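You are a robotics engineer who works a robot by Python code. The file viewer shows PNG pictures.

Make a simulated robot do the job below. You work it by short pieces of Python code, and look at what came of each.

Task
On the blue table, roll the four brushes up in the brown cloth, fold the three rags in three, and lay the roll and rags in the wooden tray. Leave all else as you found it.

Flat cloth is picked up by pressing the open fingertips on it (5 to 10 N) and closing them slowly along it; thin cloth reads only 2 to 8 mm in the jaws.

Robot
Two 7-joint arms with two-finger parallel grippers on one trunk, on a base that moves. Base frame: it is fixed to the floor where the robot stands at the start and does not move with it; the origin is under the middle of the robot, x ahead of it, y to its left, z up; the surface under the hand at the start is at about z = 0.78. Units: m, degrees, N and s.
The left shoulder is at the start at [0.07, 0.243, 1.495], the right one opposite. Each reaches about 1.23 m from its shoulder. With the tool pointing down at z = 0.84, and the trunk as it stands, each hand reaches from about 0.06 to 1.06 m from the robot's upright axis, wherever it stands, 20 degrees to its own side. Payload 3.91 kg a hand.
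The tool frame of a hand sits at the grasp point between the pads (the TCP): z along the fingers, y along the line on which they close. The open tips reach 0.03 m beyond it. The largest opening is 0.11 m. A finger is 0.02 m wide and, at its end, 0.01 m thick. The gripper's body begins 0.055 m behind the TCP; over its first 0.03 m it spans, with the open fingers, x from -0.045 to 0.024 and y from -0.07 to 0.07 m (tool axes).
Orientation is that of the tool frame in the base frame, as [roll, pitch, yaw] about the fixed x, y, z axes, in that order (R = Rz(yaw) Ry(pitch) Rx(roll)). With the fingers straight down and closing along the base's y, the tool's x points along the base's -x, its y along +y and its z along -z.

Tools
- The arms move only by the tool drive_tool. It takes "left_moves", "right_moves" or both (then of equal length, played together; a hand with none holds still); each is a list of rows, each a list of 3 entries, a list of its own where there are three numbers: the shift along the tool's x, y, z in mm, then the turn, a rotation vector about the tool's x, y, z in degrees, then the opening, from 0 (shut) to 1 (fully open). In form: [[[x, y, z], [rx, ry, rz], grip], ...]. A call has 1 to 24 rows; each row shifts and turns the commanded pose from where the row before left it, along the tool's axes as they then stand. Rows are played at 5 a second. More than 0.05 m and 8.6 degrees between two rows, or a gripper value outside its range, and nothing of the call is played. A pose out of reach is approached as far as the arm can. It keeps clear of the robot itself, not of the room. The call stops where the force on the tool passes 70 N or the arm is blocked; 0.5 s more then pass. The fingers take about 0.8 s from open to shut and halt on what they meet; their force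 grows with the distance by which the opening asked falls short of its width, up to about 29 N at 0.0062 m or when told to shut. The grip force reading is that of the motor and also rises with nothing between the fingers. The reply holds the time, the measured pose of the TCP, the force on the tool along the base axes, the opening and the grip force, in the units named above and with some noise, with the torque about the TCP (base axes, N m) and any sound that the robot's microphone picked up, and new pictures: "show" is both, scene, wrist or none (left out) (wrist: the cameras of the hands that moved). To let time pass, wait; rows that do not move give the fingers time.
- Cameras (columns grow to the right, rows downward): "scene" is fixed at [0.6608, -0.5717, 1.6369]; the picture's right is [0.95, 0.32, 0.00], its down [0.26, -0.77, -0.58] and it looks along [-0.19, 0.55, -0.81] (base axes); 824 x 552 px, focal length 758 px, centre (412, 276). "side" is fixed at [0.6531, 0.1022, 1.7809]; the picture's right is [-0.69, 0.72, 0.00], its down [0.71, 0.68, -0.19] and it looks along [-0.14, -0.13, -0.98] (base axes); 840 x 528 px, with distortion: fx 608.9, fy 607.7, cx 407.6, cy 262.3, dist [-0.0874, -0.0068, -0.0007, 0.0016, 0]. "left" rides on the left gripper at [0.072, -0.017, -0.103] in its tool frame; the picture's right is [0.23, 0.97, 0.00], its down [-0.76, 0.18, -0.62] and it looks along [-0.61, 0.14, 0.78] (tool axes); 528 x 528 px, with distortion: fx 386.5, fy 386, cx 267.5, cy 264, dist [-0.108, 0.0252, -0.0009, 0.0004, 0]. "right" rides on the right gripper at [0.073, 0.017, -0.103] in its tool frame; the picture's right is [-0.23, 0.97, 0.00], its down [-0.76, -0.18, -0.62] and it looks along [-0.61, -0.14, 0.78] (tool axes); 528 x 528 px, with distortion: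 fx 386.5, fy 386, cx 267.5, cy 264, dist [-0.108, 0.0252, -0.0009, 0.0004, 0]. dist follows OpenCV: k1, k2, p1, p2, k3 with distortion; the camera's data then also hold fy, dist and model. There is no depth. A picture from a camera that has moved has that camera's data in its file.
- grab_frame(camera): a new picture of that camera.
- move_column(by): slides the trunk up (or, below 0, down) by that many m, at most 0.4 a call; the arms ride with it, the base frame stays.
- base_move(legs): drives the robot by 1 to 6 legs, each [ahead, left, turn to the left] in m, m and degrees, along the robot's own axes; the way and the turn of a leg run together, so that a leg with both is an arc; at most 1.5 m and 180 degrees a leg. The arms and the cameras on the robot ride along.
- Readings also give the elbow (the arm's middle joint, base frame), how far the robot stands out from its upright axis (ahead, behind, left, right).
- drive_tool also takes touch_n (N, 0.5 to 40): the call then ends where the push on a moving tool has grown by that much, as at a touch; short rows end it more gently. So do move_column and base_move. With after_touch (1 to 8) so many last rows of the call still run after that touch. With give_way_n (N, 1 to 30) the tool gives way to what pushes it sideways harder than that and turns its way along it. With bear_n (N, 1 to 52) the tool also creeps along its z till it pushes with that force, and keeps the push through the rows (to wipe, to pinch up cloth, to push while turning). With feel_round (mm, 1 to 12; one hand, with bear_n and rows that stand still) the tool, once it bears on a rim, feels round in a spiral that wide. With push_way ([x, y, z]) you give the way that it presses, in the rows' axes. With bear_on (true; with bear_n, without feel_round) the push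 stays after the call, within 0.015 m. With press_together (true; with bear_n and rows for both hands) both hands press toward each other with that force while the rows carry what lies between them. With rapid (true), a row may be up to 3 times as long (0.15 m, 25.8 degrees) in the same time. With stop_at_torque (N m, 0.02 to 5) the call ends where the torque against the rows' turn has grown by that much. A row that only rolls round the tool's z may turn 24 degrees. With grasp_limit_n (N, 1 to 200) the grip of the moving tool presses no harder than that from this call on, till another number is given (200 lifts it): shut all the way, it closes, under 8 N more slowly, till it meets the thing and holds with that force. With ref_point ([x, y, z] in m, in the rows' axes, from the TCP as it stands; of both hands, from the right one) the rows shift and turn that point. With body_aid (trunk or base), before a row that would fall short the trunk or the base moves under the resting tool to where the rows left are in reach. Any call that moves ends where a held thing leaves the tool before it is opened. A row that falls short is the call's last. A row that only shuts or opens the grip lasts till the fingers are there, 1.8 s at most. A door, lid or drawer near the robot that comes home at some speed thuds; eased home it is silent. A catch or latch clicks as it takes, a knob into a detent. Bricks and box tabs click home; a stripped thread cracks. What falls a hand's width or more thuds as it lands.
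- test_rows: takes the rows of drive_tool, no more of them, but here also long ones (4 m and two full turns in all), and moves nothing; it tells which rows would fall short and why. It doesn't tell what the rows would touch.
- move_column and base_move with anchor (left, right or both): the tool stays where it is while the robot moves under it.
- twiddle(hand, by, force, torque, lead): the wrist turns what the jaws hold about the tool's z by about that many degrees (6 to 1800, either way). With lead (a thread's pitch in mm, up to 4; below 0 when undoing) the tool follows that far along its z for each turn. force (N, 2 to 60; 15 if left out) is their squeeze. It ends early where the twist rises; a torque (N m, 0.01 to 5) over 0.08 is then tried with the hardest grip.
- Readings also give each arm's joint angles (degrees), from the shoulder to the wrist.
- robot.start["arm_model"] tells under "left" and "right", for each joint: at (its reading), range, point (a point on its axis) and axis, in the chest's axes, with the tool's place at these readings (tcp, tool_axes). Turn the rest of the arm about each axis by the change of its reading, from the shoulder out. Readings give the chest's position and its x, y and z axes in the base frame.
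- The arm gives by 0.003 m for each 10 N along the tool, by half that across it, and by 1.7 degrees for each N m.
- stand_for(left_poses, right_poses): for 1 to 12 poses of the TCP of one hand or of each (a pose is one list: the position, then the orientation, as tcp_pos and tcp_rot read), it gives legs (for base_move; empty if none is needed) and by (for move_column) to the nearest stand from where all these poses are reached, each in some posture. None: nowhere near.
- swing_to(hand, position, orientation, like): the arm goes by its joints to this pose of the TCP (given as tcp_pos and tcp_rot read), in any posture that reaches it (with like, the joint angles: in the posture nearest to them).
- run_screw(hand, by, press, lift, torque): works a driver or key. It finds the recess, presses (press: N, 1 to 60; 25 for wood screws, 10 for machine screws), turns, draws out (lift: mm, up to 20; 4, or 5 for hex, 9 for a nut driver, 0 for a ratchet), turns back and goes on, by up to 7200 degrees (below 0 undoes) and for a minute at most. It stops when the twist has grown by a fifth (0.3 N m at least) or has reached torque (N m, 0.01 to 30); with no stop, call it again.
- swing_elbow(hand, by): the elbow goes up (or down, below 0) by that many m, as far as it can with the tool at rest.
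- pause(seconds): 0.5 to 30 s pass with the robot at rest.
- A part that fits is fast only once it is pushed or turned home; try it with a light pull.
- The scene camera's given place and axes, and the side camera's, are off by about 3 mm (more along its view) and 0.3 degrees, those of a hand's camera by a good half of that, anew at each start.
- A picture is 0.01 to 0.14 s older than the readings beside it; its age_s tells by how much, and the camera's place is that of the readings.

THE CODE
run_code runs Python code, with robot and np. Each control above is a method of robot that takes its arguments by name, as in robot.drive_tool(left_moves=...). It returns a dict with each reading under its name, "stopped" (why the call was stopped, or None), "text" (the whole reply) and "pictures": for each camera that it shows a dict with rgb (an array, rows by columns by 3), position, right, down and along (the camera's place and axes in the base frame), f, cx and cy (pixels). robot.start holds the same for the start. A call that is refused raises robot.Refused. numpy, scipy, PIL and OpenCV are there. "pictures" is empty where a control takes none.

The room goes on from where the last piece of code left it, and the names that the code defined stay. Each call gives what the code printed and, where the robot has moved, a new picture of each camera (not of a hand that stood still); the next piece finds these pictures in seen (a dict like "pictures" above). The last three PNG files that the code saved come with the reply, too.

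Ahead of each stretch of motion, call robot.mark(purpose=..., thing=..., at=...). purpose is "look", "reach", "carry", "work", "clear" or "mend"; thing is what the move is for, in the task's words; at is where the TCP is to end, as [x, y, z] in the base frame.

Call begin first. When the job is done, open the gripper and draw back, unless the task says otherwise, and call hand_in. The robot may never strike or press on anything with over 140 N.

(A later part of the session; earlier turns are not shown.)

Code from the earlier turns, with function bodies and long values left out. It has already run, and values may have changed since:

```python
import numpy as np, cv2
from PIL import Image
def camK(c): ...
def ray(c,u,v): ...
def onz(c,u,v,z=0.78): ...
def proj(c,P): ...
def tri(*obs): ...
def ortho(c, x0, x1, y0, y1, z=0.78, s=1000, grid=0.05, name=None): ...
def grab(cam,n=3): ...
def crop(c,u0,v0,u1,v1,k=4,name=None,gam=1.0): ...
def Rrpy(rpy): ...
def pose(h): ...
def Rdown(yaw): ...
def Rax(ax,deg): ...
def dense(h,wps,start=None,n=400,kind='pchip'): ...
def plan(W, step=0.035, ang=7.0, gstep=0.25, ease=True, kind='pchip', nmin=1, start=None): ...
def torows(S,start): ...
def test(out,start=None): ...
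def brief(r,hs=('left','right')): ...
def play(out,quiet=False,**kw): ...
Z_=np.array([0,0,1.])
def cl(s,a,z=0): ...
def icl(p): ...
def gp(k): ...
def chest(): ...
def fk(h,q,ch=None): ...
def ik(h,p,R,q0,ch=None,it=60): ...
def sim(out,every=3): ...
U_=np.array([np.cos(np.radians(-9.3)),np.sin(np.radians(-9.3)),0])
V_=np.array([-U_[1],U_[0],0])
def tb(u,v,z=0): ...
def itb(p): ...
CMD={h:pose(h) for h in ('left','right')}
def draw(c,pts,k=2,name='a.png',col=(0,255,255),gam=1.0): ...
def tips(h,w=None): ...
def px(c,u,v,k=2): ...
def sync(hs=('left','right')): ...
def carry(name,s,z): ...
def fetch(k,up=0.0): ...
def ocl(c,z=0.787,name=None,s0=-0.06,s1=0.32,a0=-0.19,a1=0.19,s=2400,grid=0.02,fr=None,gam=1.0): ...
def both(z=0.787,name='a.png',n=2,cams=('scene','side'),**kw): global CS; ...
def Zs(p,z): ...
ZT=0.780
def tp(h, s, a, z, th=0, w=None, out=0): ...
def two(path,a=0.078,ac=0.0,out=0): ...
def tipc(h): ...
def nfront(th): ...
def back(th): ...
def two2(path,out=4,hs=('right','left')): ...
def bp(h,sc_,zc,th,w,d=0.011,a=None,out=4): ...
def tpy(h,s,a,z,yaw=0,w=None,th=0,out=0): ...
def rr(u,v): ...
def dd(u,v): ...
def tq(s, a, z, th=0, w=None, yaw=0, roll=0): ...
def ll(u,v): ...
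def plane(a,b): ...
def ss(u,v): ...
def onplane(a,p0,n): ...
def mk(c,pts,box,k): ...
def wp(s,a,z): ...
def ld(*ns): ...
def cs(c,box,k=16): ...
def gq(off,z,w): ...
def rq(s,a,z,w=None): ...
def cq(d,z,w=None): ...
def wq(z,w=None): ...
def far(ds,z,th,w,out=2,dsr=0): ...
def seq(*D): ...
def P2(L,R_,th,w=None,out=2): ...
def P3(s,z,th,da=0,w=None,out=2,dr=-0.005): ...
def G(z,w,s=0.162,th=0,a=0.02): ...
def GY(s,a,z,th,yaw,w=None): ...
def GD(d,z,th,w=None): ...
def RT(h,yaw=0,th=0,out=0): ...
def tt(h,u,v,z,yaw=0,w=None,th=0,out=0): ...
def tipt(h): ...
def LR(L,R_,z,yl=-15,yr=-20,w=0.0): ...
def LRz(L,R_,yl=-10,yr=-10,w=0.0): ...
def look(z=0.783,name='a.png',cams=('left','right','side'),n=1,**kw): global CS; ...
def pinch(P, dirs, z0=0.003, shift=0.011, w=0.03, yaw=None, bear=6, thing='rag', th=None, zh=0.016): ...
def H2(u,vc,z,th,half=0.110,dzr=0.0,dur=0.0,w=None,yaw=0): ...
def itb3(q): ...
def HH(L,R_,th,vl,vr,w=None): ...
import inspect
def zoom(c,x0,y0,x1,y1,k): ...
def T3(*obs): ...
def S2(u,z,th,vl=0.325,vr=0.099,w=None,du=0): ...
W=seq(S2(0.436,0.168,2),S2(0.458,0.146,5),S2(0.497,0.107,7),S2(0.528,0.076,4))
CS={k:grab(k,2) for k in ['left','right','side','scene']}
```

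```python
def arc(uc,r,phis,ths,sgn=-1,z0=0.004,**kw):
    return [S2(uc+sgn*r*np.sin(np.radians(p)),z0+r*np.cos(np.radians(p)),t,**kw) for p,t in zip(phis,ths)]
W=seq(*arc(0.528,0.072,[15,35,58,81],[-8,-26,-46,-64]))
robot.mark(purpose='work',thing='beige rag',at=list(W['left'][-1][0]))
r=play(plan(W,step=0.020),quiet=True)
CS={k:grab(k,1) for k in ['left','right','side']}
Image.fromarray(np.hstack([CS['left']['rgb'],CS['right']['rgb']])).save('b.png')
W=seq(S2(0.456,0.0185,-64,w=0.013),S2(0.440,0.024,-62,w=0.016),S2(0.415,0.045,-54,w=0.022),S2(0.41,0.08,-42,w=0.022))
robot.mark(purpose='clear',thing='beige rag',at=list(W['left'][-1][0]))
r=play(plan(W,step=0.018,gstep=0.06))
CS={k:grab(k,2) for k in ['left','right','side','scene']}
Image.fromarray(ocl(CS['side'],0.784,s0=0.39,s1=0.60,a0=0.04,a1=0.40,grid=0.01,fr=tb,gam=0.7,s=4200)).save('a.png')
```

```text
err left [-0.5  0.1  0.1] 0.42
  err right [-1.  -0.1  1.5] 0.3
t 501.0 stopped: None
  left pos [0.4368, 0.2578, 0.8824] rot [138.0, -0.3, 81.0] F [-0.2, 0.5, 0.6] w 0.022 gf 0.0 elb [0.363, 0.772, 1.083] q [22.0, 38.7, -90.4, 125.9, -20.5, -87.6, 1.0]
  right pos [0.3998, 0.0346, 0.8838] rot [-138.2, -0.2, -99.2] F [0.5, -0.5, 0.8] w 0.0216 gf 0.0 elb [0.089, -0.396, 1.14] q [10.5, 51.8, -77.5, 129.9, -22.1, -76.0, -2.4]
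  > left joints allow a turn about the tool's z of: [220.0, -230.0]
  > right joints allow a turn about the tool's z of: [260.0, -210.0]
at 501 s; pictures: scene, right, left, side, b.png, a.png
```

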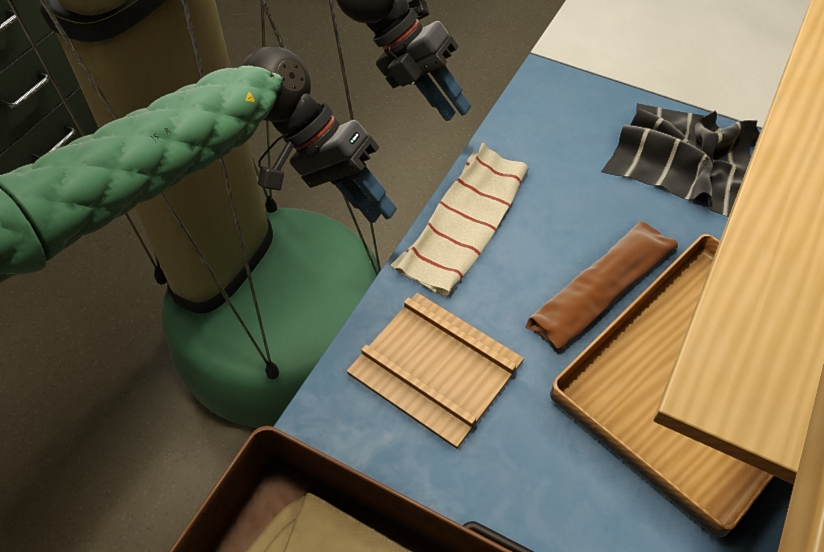

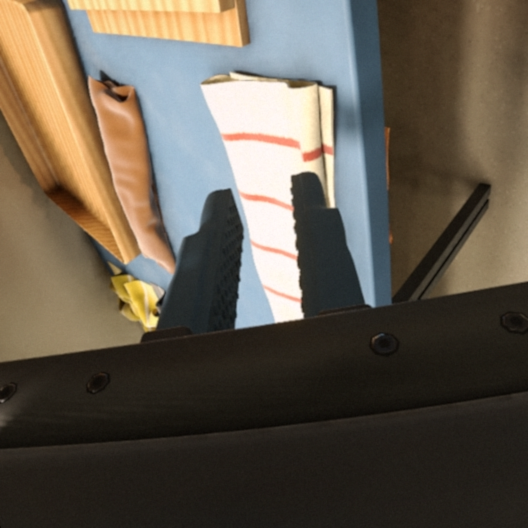

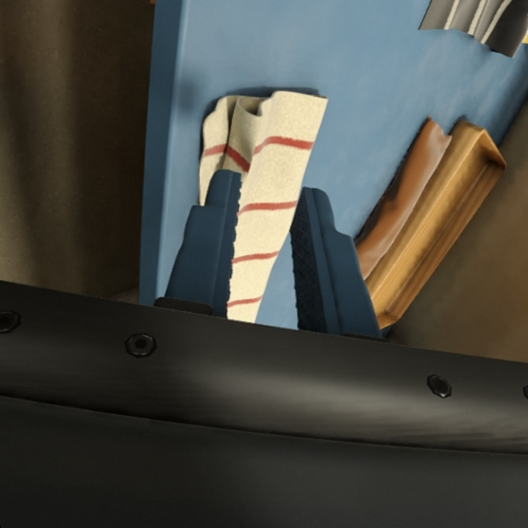

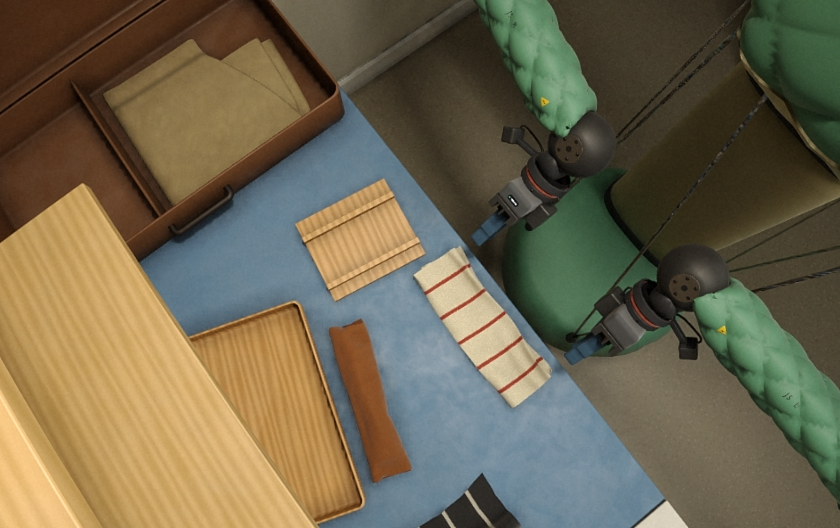

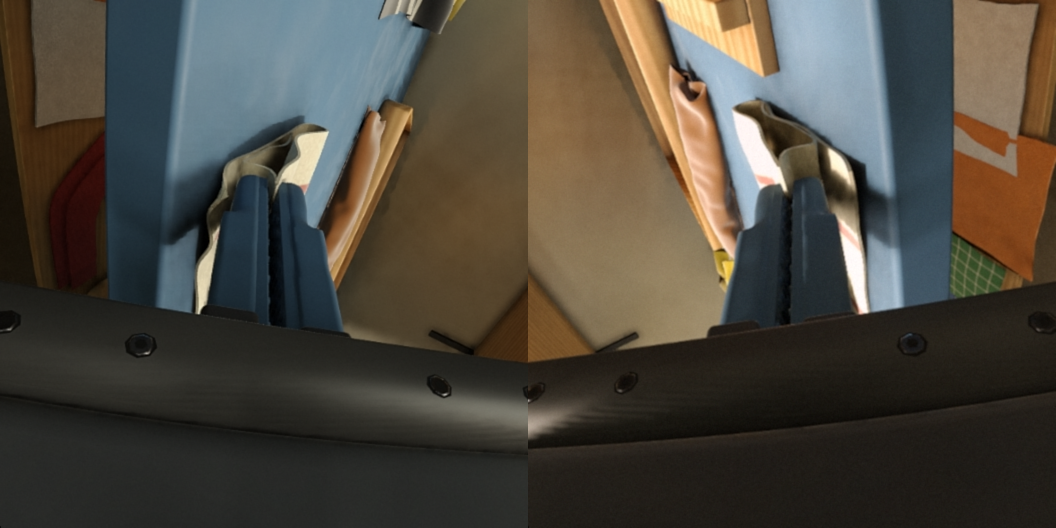

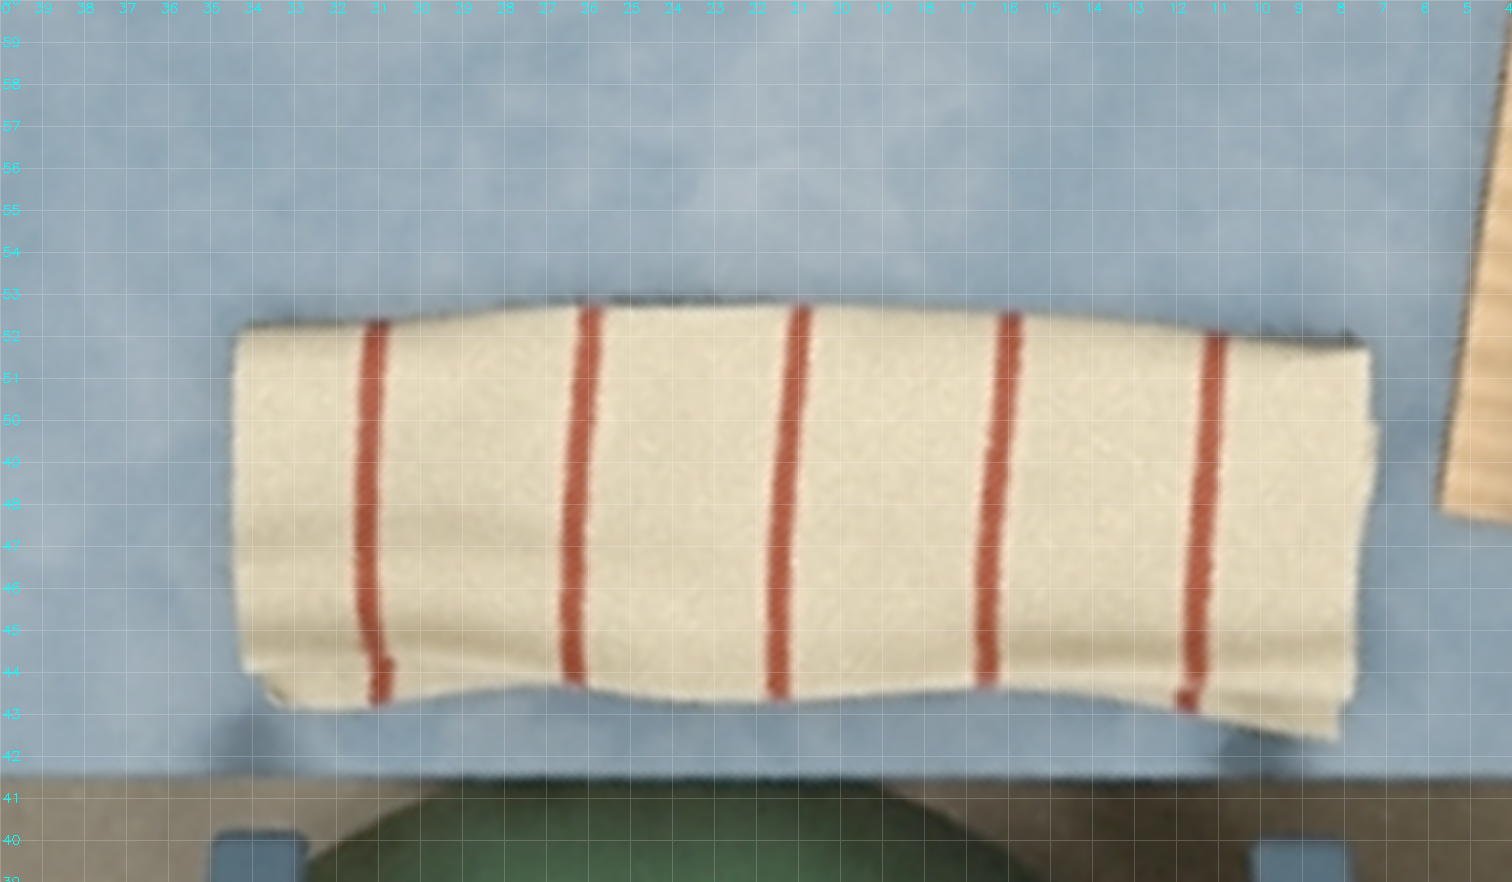

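```python
c=grab('scene',4)
Image.fromarray(np.hstack([zoom(c,590,80,780,230,5)[:750], ocl(c,0.785,s0=0.58,s1=0.84,a0=0.36,a1=0.66,grid=0.02,fr=tb,gam=0.55,s=750/0.26)[:750]])).save('a.png')
W=seq(HH((0.56,0.10),(0.56,0.10),-15,0.50,0.30),HH((0.707,0.05),(0.707,0.05),0,0.575,0.41),HH((0.43,0.19),(0.43,0.19),0,0.59,0.365),HH((0.528,0.076),(0.528,0.076),4,0.59,0.365),HH((0.455,0.016),(0.455,0.016),-64,0.59,0.365))
o=plan(W,step=0.035); sim(o,4); test(o)
```

```text
left 0 elb [0.367 0.783 1.095] wr [0.325 0.288 1.031] q [ 23.  40. -89. 126. -16. -86.   0.] 0.0
left 4 elb [0.395 0.841 1.164] wr [0.426 0.351 1.07 ] q [ 29.  49. -84. 127.   6. -78.  -6.] 0.0
left 8 elb [0.418 0.868 1.216] wr [0.532 0.398 1.089] q [ 36.  53. -80. 122.  26. -73. -15.] 0.0
left 12 elb [0.45  0.858 1.237] wr [0.654 0.427 1.086] q [ 42.  53. -78. 110.  45. -70. -29.] 0.0
left 16 elb [0.49  0.816 1.231] wr [0.778 0.446 1.054] q [ 46.  47. -78.  93.  59. -71. -43.] 0.0
left 20 elb [0.475 0.841 1.244] wr [0.759 0.469 1.066] q [ 46.  51. -78.  96.  60. -71. -43.] 0.0
left 24 elb [0.418 0.912 1.288] wr [0.641 0.494 1.127] q [ 43.  61. -78. 116.  57. -74. -34.] 0.0
left 28 elb [0.369 0.959 1.333] wr [0.534 0.511 1.182] q [ 40.  70. -79. 131.  54. -75. -26.] 0.0
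left 32 elb [0.38  0.948 1.318] wr [0.556 0.507 1.158] q [ 40.  67. -79. 127.  55. -75. -28.] 0.0
left 36 elb [0.416 0.903 1.267] wr [0.631 0.495 1.073] q [ 40.  59. -80. 112.  57. -72. -35.] 0.0
left 40 elb [0.402 0.904 1.254] wr [0.602 0.499 1.038] q [ 37.  59. -81. 112.  46. -65. -30.] 0.0
left 44 elb [0.357 0.92  1.239] wr [0.518 0.513 0.996] q [ 28.  61. -80. 115.  15. -55. -14.] 0.0
left 48 elb [0.276 0.931 1.205] wr [0.388 0.534 0.921] q [ 10.  60. -75. 114. -39. -55.  16.] 0.0
left 50 elb [0.254 0.929 1.194] wr [0.349 0.541 0.892] q [  6.  59. -75. 113. -55. -59.  25.] 0.0
right 0 elb [ 0.099 -0.387  1.131] wr [0.289 0.066 1.031] q [ 12.  50. -77. 129. -18. -77.  -4.] 0.0
right 4 elb [ 0.183 -0.32   1.083] wr [0.391 0.135 1.07 ] q [ 20.  39. -73. 125.   2. -86. -13.] 0.0
right 8 elb [ 0.262 -0.246  1.06 ] wr [0.499 0.194 1.089] q [ 26.  29. -70. 116.  16. -91. -18.] 0.0
right 12 elb [ 0.338 -0.166  1.06 ] wr [0.624 0.245 1.086] q [ 32.  18. -66. 100.  28. -93. -24.] 0.0
right 16 elb [ 0.406 -0.076  1.079] wr [0.751 0.286 1.054] q [ 38.   7. -64.  78.  36. -90. -32.] 0.0
right 20 elb [ 0.398 -0.083  1.074] wr [0.732 0.29  1.066] q [ 37.   8. -64.  82.  36. -92. -30.] 0.0
right 24 elb [ 0.346 -0.128  1.051] wr [0.609 0.291 1.127] q [  31.   14.  -65.  103.   35. -102.  -20.] 0.0
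right 28 elb [ 0.305 -0.146  1.034] wr [0.499 0.291 1.182] q [  27.   17.  -67.  118.   34. -111.  -12.] 0.0
right 32 elb [ 0.304 -0.15   1.035] wr [0.519 0.285 1.158] q [  27.   17.  -67.  115.   35. -108.  -14.] 0.0
right 36 elb [ 0.316 -0.142  1.038] wr [0.595 0.272 1.073] q [ 28.  16. -66. 101.  36. -99. -22.] 0.0
right 40 elb [ 0.302 -0.148  1.033] wr [0.566 0.277 1.038] q [ 27.  17. -69. 100.  28. -93. -21.] 0.0
right 44 elb [ 0.271 -0.162  1.024] wr [0.481 0.291 0.996] q [ 24.  19. -77. 103.   5. -85. -13.] 0.0
right 48 elb [ 0.224 -0.164  1.007] wr [0.352 0.312 0.921] q [ 20.  20. -88. 103. -34. -83.   2.] 0.0
right 50 elb [ 0.211 -0.159  1.002] wr [0.313 0.319 0.892] q [ 18.  20. -91. 101. -46. -85.   7.] 0.0
every row is in reach
at 501 s; pictures: scene, side, a.png
```

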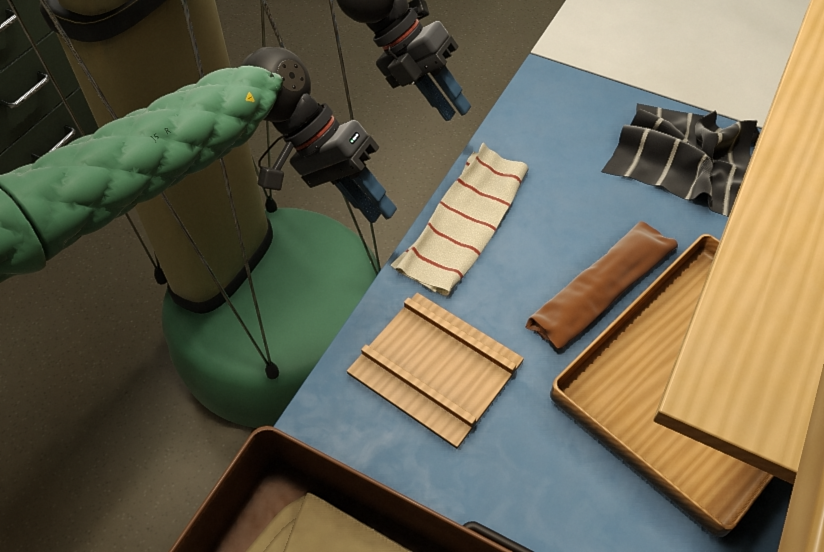

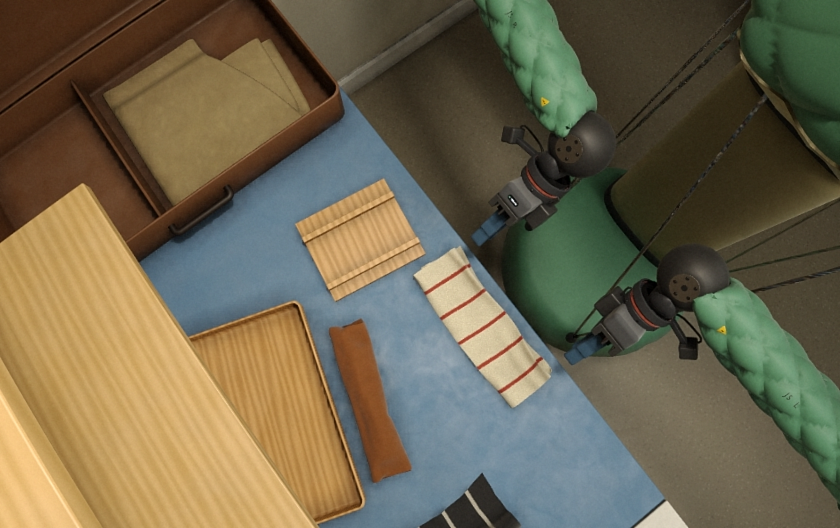

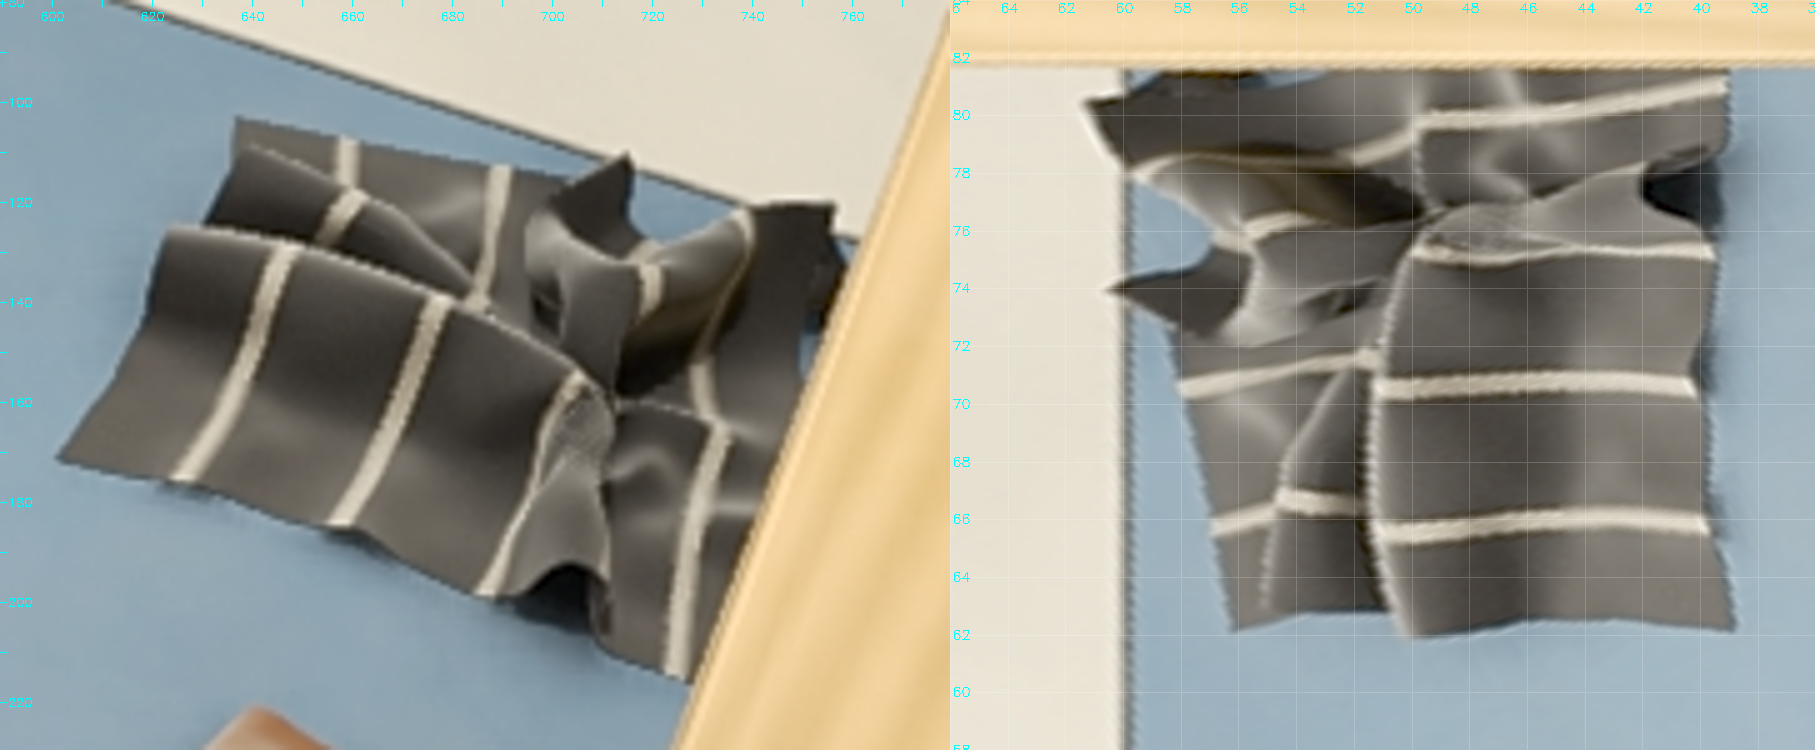

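```python
sync()
W=seq(HH((0.47,0.105),(0.47,0.105),-30,0.39,0.18,w=0.03),HH((0.62,0.10),(0.62,0.10),-8,0.52,0.35,w=0.046),HH((0.698,0.055),(0.70,0.055),0,0.564,0.418,w=0.046))
o=plan(W,step=0.04); test(o)
robot.mark(purpose='reach',thing='dark rag',at=list(W['left'][-1][0]))
r=play(o)
look(0.783,'a.png',cams=('left','right'),n=2,s0=0.60,s1=0.86,a0=0.37,a1=0.63,grid=0.01,gam=0.6)
```

```text
every row is in reach
  err left [ 1.5  1.4 -2.5] 0.45
  err right [ 1.8 -0.2  0.4] 0.36
t 504.5 stopped: None
  left pos [0.7815, 0.4452, 0.8625] rot [-179.8, 0.4, 80.7] F [-0.2, -0.3, 0.4] w 0.0459 gf 0.1 elb [0.486, 0.8209, 1.224] q [44.5, 47.7, -75.1, 94.6, 58.0, -72.7, -42.7]
  right pos [0.7601, 0.2992, 0.8654] rot [-179.7, 0.0, -99.5] F [-0.1, 0.0, -0.3] w 0.0456 gf 0.0 elb [0.411, -0.072, 1.078] q [37.7, 7.0, -64.2, 79.3, 35.7, -91.1, -30.4]
  > left joints allow a turn about the tool's z of: [130.0, -270.0]
  > right joints allow a turn about the tool's z of: [130.0, -160.0]
at 505 s; pictures: scene, right, left, side, a.png
```

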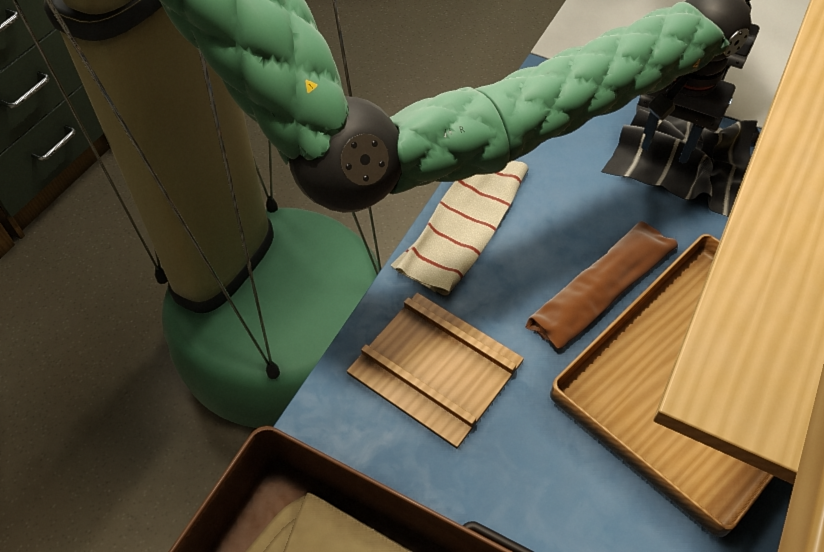

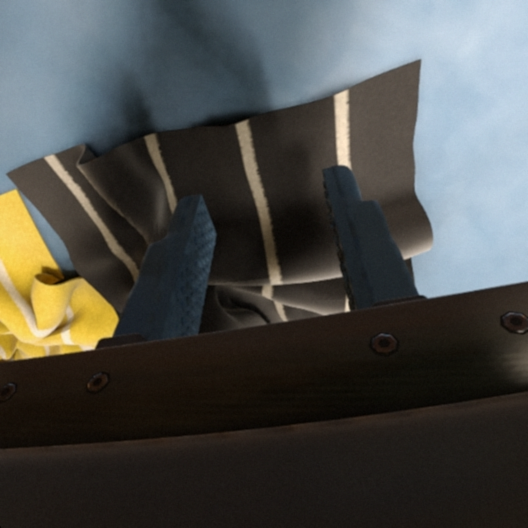

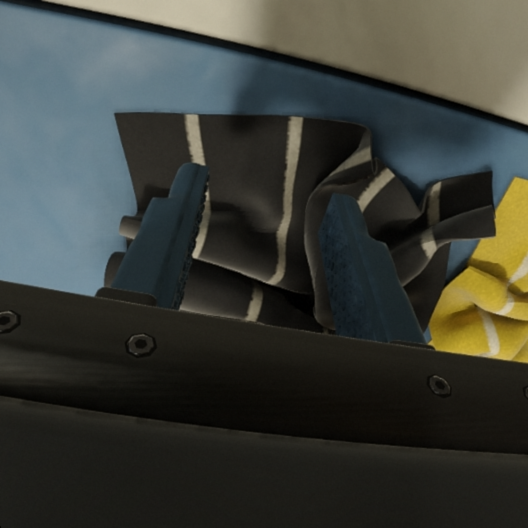

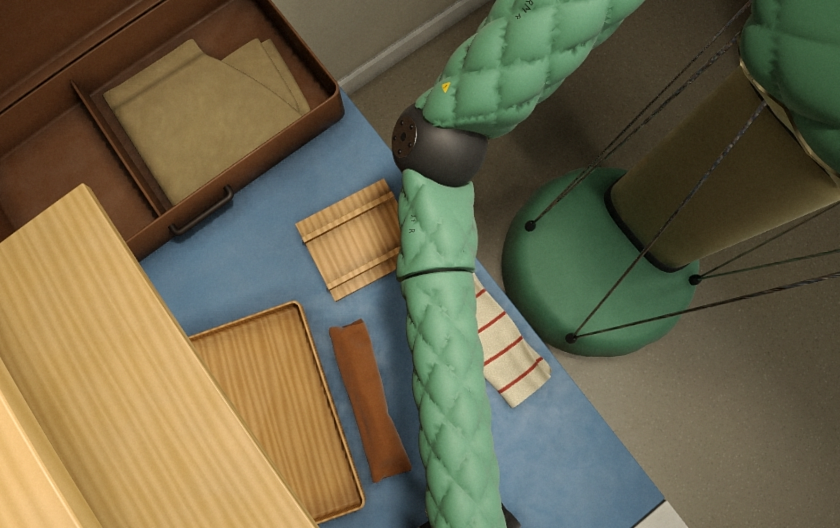

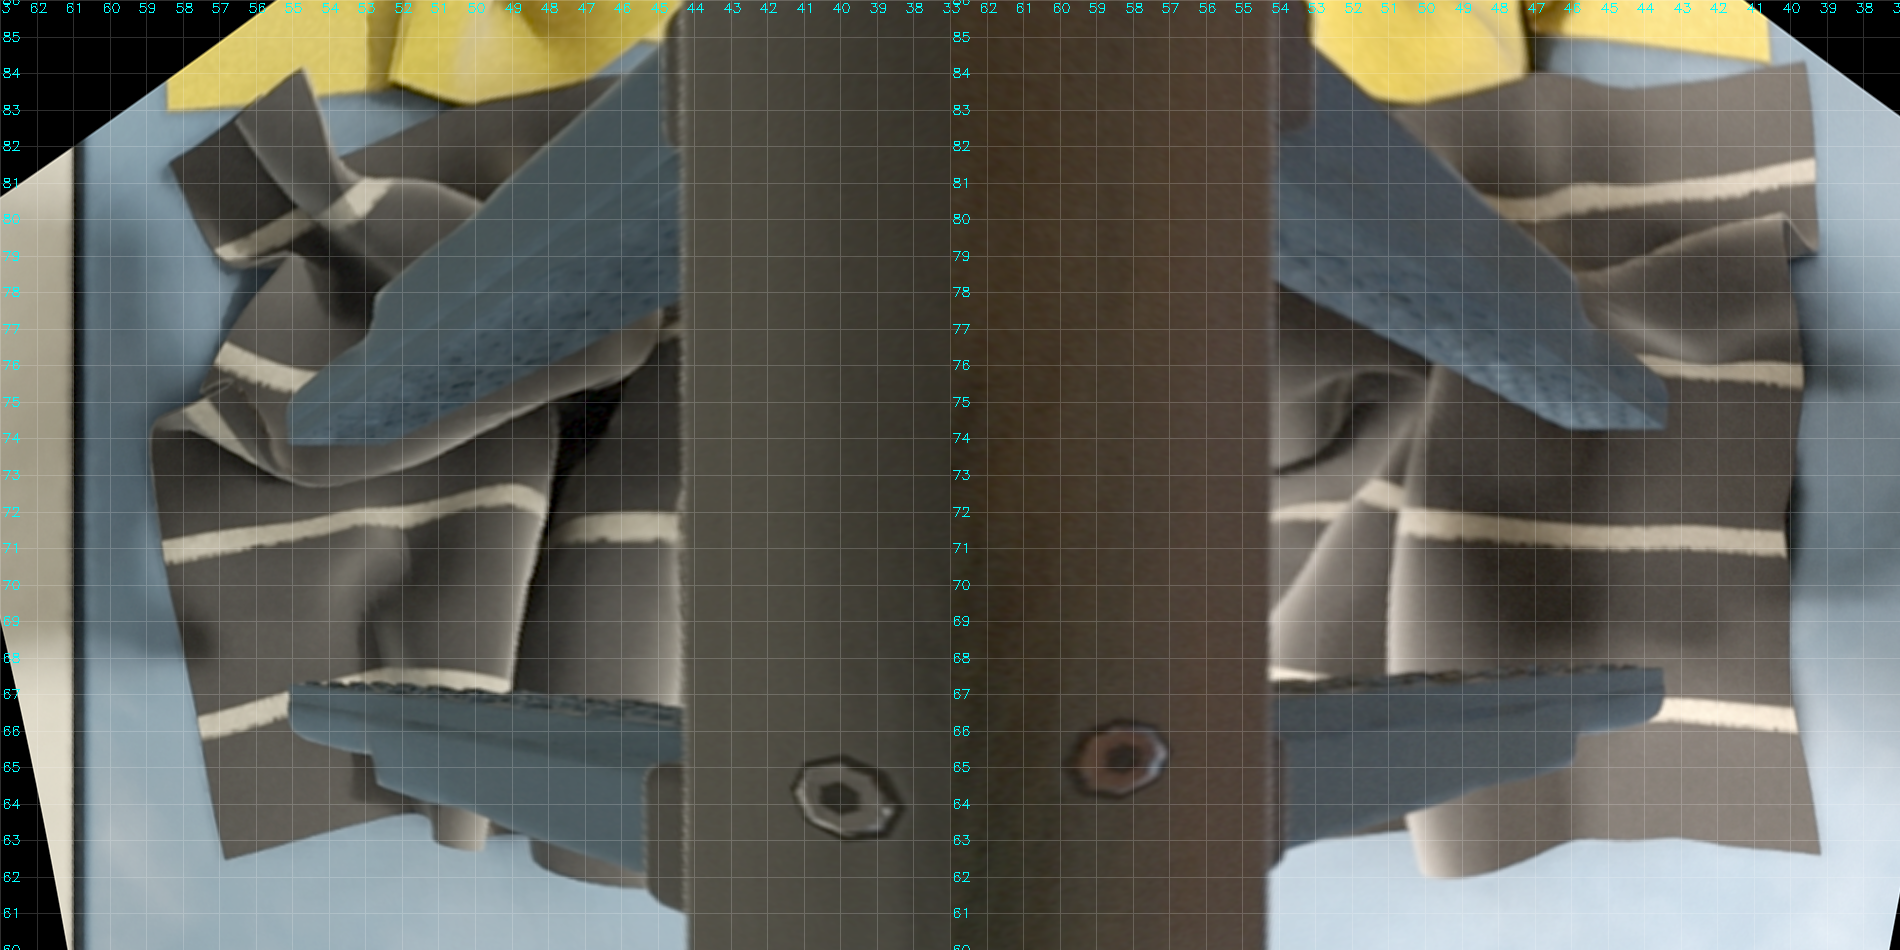

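```python
W={'left':[tt('left',0.694,0.5625,0.026,yaw=6,w=0.036),tt('left',0.696,0.563,0.011,yaw=8,w=0.036),tt('left',0.704,0.5645,0.0025,yaw=9,w=0.048)],
   'right':[tt('right',0.705,0.420,0.026,yaw=2,w=0.050),tt('right',0.707,0.421,0.011,yaw=3,w=0.052),tt('right',0.708,0.421,0.0025,yaw=3,w=0.052)]}
robot.mark(purpose='reach',thing='dark rag',at=list(W['left'][-1][0]))
r=play(plan(W,step=0.014,gstep=0.08),quiet=True)
sync()
robot.mark(purpose='work',thing='dark rag',at=list(CMD['left'][0]))
r=play(plan({h:[(CMD[h][0],None,0.0)] for h in ('left','right')},ease=False,nmin=8),bear_n=8)
for h in ('left','right'):
    print(h,tipt(h)); CMD[h]=(CMD[h][0]-0.0025*Z_,CMD[h][1])
look(0.783,'a.png',cams=('left','right'),n=2,s0=0.60,s1=0.86,a0=0.37,a1=0.63,grid=0.01,gam=0.6)
```

```text
err left [ 1.  -0.7 -0.2] 0.51
  err right [ 0.2  1.6 -2.1] 0.3
t 509.9 stopped: None
  left pos [0.7872, 0.4434, 0.8113] rot [179.8, 0.2, 89.6] F [0.1, 0.4, 6.8] w 0.0105 gf 20.6 elb [0.485, 0.8, 1.199] q [42.3, 44.6, -75.3, 88.6, 56.0, -69.4, -35.8]
  right pos [0.7691, 0.3015, 0.8112] rot [-179.9, 0.0, -96.4] F [-0.3, -0.6, 10.0] w 0.0103 gf 20.9 elb [0.412, -0.052, 1.075] q [37.4, 5.0, -65.6, 71.4, 35.3, -85.2, -35.8]
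  > left joints allow a turn about the tool's z of: [140.0, -260.0]
  > right joints allow a turn about the tool's z of: [130.0, -150.0]
left [0.7053 0.5647 0.0013]
right [0.7103 0.4218 0.0012]
at 510 s; pictures: scene, right, left, side, a.png
```

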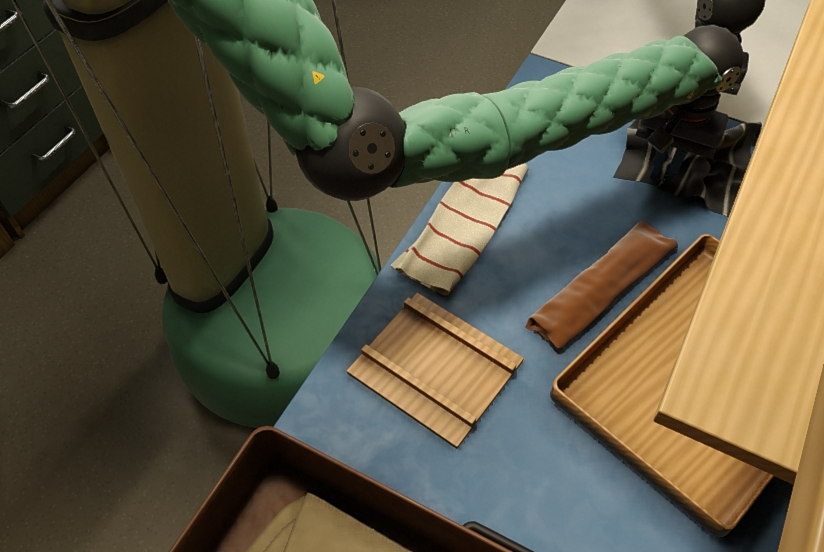

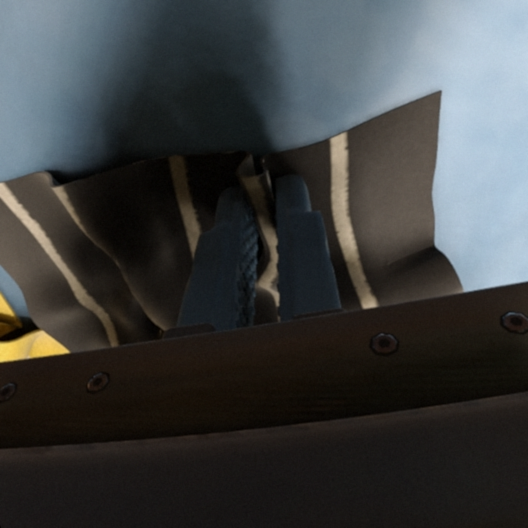

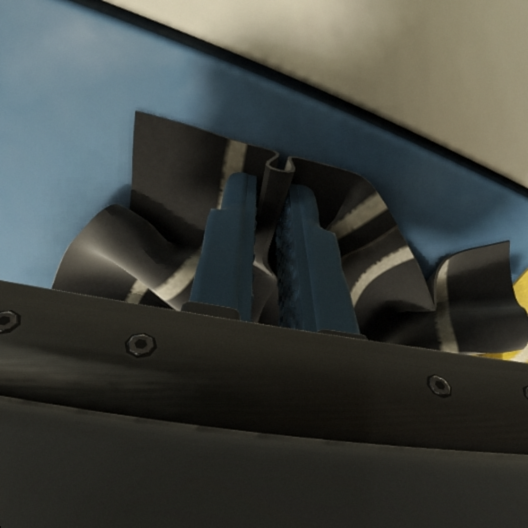

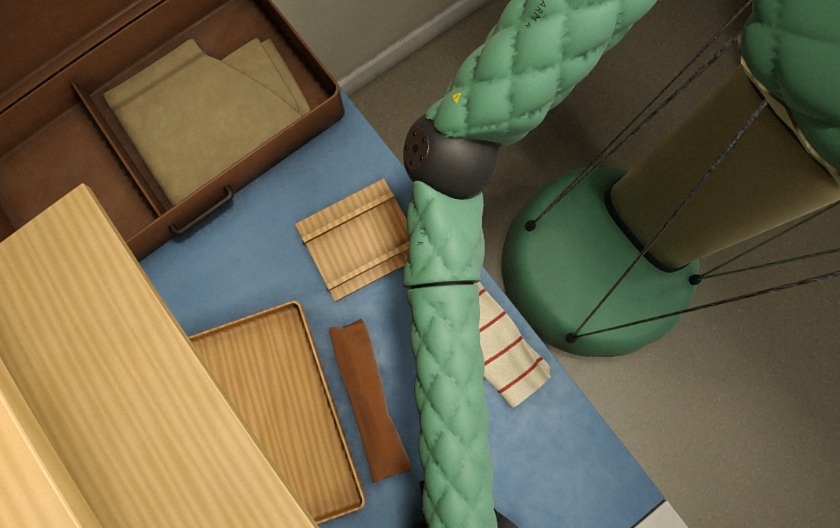

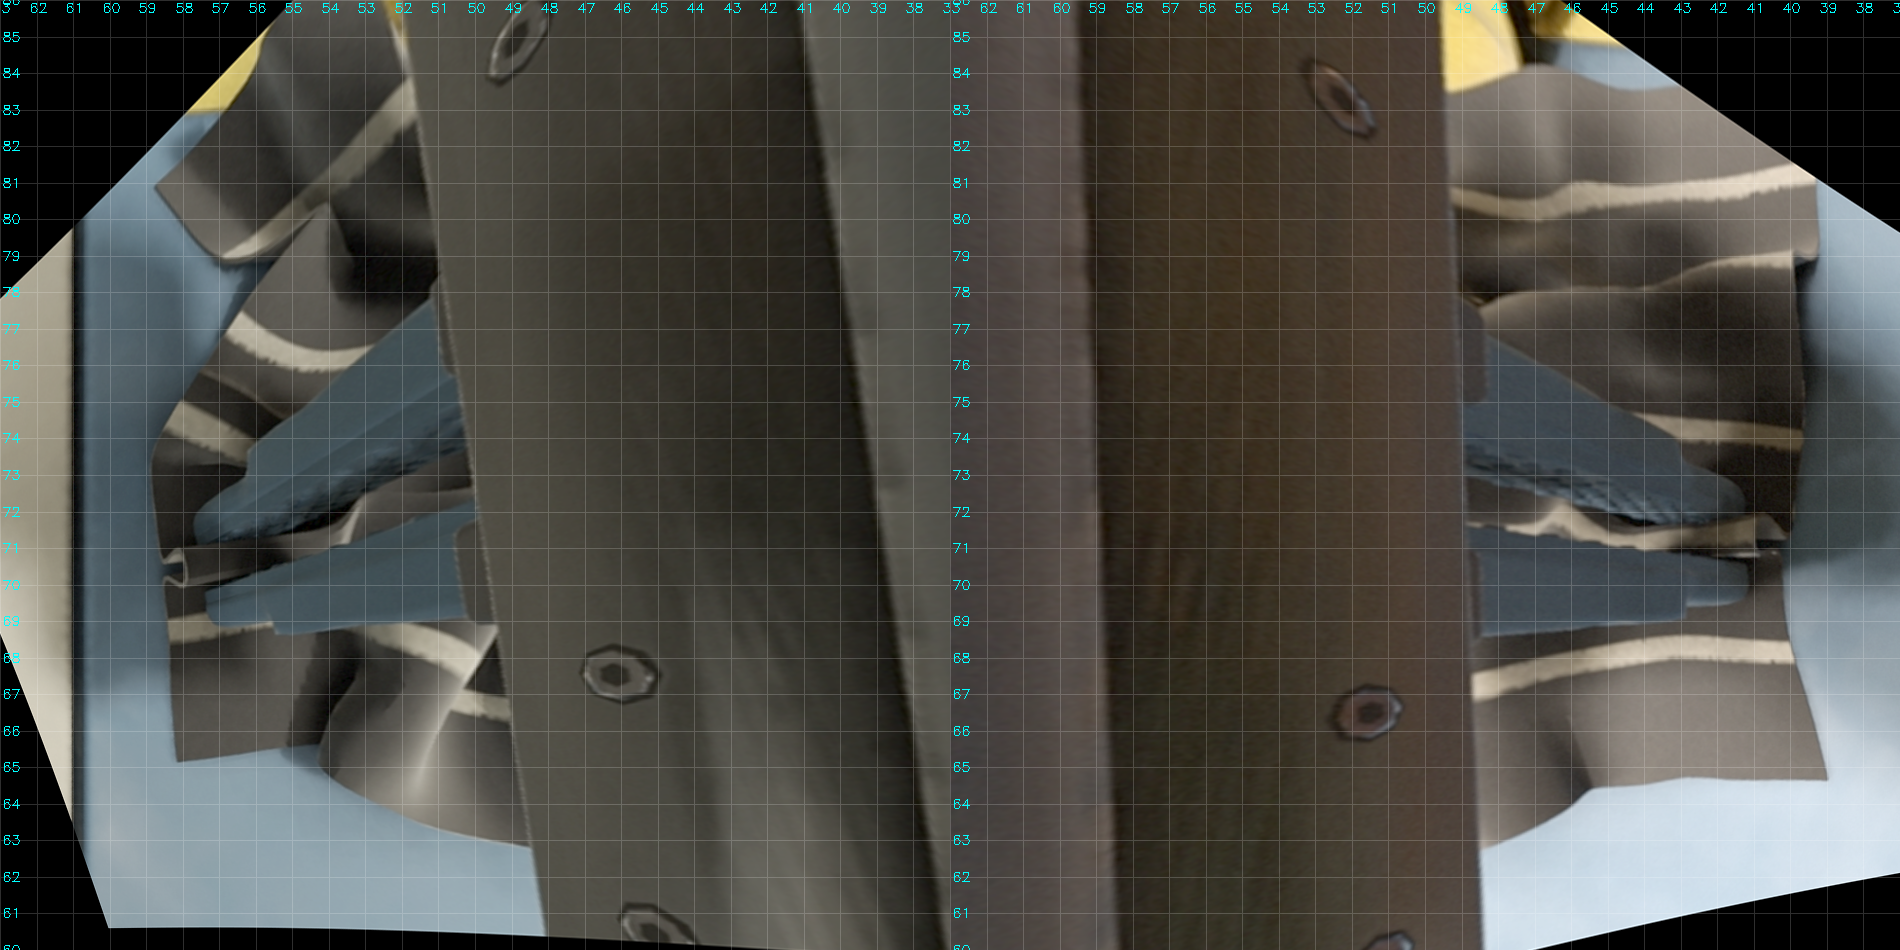

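```python
W={h:[(CMD[h][0]+0.004*Z_,None,0.0)] for h in ('left','right')}
r=play(plan(W,ease=False,nmin=3))
print(tipt('left'),tipt('right'))
```

```text
err left [-0.1  0.5 -0.8] 0.14
  err right [-0.1 -0.6 -1.2] 0.14
t 511.0 stopped: None
  left pos [0.7871, 0.4439, 0.812] rot [179.9, 0.3, 89.6] F [-0.7, -0.2, 0.7] w 0.0105 gf 21.1 elb [0.484, 0.801, 1.2] q [42.3, 44.8, -75.2, 88.9, 56.1, -69.5, -35.7]
  right pos [0.769, 0.3009, 0.8115] rot [-179.9, -0.1, -96.5] F [0.1, 0.4, 1.4] w 0.0101 gf 21.1 elb [0.411, -0.054, 1.075] q [37.3, 5.2, -65.6, 71.8, 35.2, -85.5, -35.6]
  > left joints allow a turn about the tool's z of: [140.0, -260.0]
  > right joints allow a turn about the tool's z of: [130.0, -150.0]
[0.7051 0.5651 0.002 ] [0.7103 0.4212 0.0015]
at 511 s; pictures: scene, side
```

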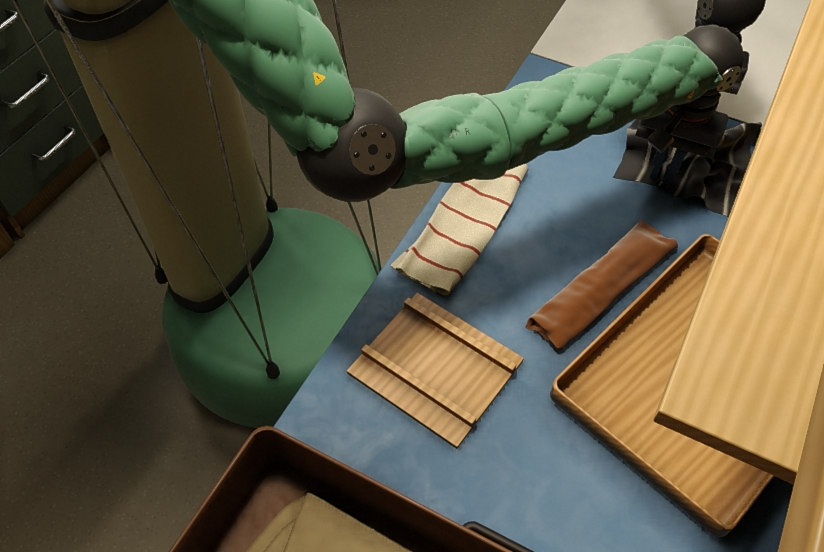

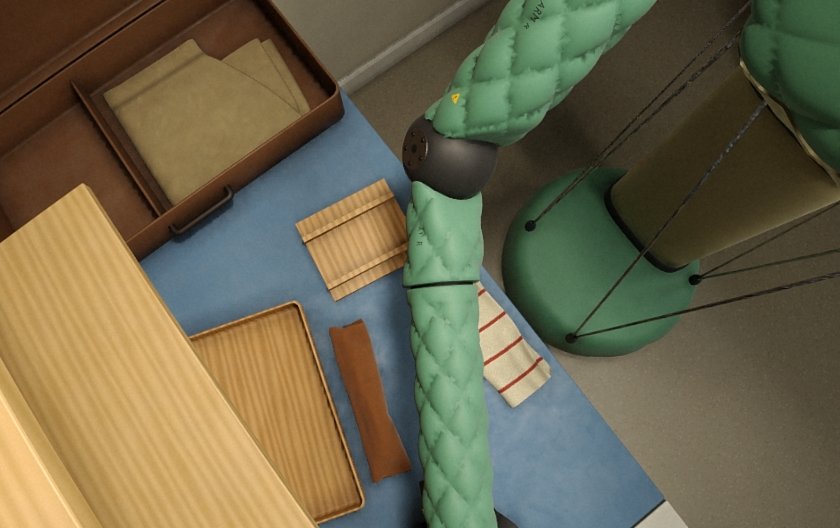

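```python
def H3(L,R_,th=0,yl=0,yr=0,w=None): return {'left':tt('left',*L,th=th,w=w,yaw=yl),'right':tt('right',*R_,th=th,w=w,yaw=yr)}
W=seq(H3((0.698,0.567,0.025),(0.701,0.417,0.025),0,7,2),
      H3((0.655,0.580,0.10),(0.655,0.388,0.10),0,2,0),
      H3((0.55,0.590,0.168),(0.55,0.374,0.165),0,0,0),
      H3((0.432,0.592,0.190),(0.432,0.371,0.182),0,0,0))
o=plan(W,step=0.028); test(o)
robot.mark(purpose='work',thing='dark rag',at=list(W['left'][-1][0]))
r=play(o)
```

```text
every row is in reach
  err left [0.4 0.4 0.8] 0.33
  err right [-1.5 -0.9 -1.8] 0.1
t 515.2 stopped: None
  left pos [0.5224, 0.5148, 1.0008] rot [-179.9, 0.1, 81.0] F [-0.3, -0.2, 0.5] w 0.0105 gf 20.7 elb [0.36, 0.967, 1.337] q [37.8, 71.3, -76.5, 134.5, 52.2, -76.1, -24.2]
  right pos [0.4848, 0.2954, 0.9902] rot [180.0, 0.0, -99.2] F [0.1, 0.2, -0.4] w 0.01 gf 20.3 elb [0.374, -0.188, 1.09] q [37.9, 20.3, -79.7, 120.9, 41.9, -103.9, -0.1]
  > left joints allow a turn about the tool's z of: [150.0, -200.0]
  > right joints allow a turn about the tool's z of: [190.0, -220.0]
at 515 s; pictures: scene, right, left, side
```

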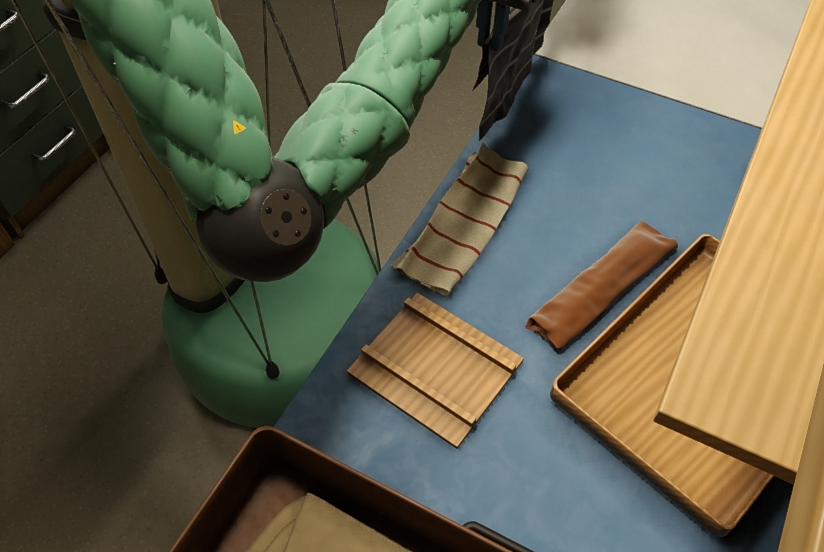

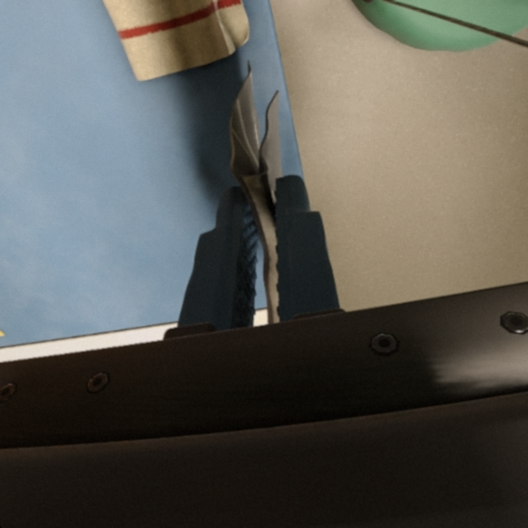

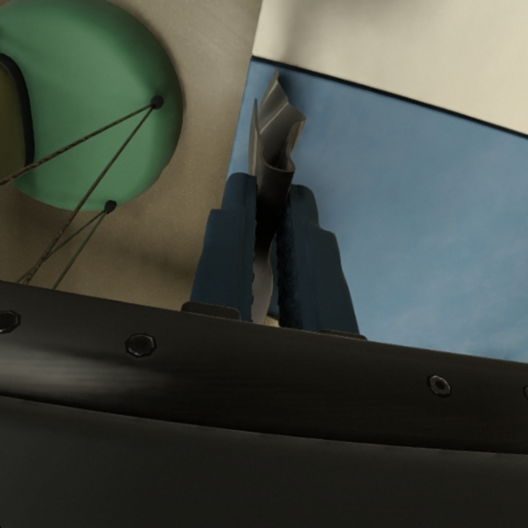

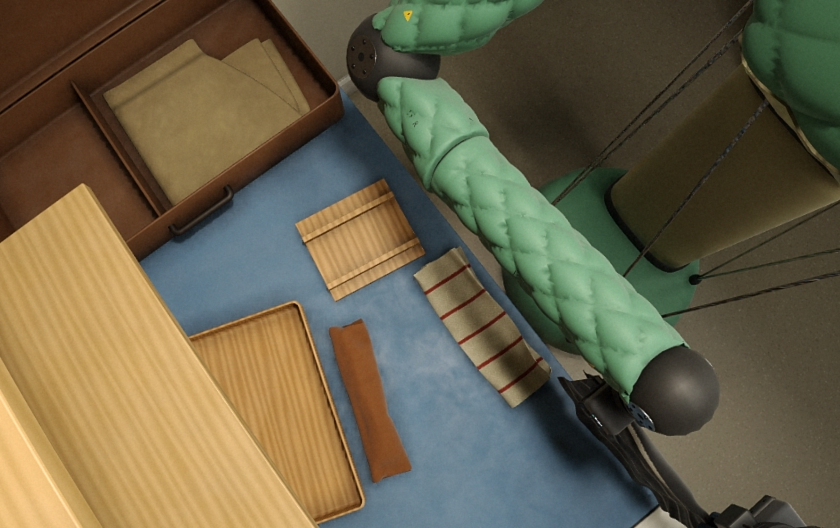

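```python
CS={k:grab(k,3) for k in ['left','right','side','scene']}
Image.fromarray(np.hstack([zoom(CS['left'],230,50,320,210,6),zoom(CS['right'],210,50,300,210,6),zoom(CS['scene'],450,0,570,160,6)])).save('a.png')
Image.fromarray(zoom(CS['side'],540,360,740,528,6)).save('b.png')
print(tipt('left'),tipt('right'))
```

```text
[0.4323 0.5924 0.1908] [0.4307 0.3699 0.1802]
at 517 s; pictures: a.png, b.png
```

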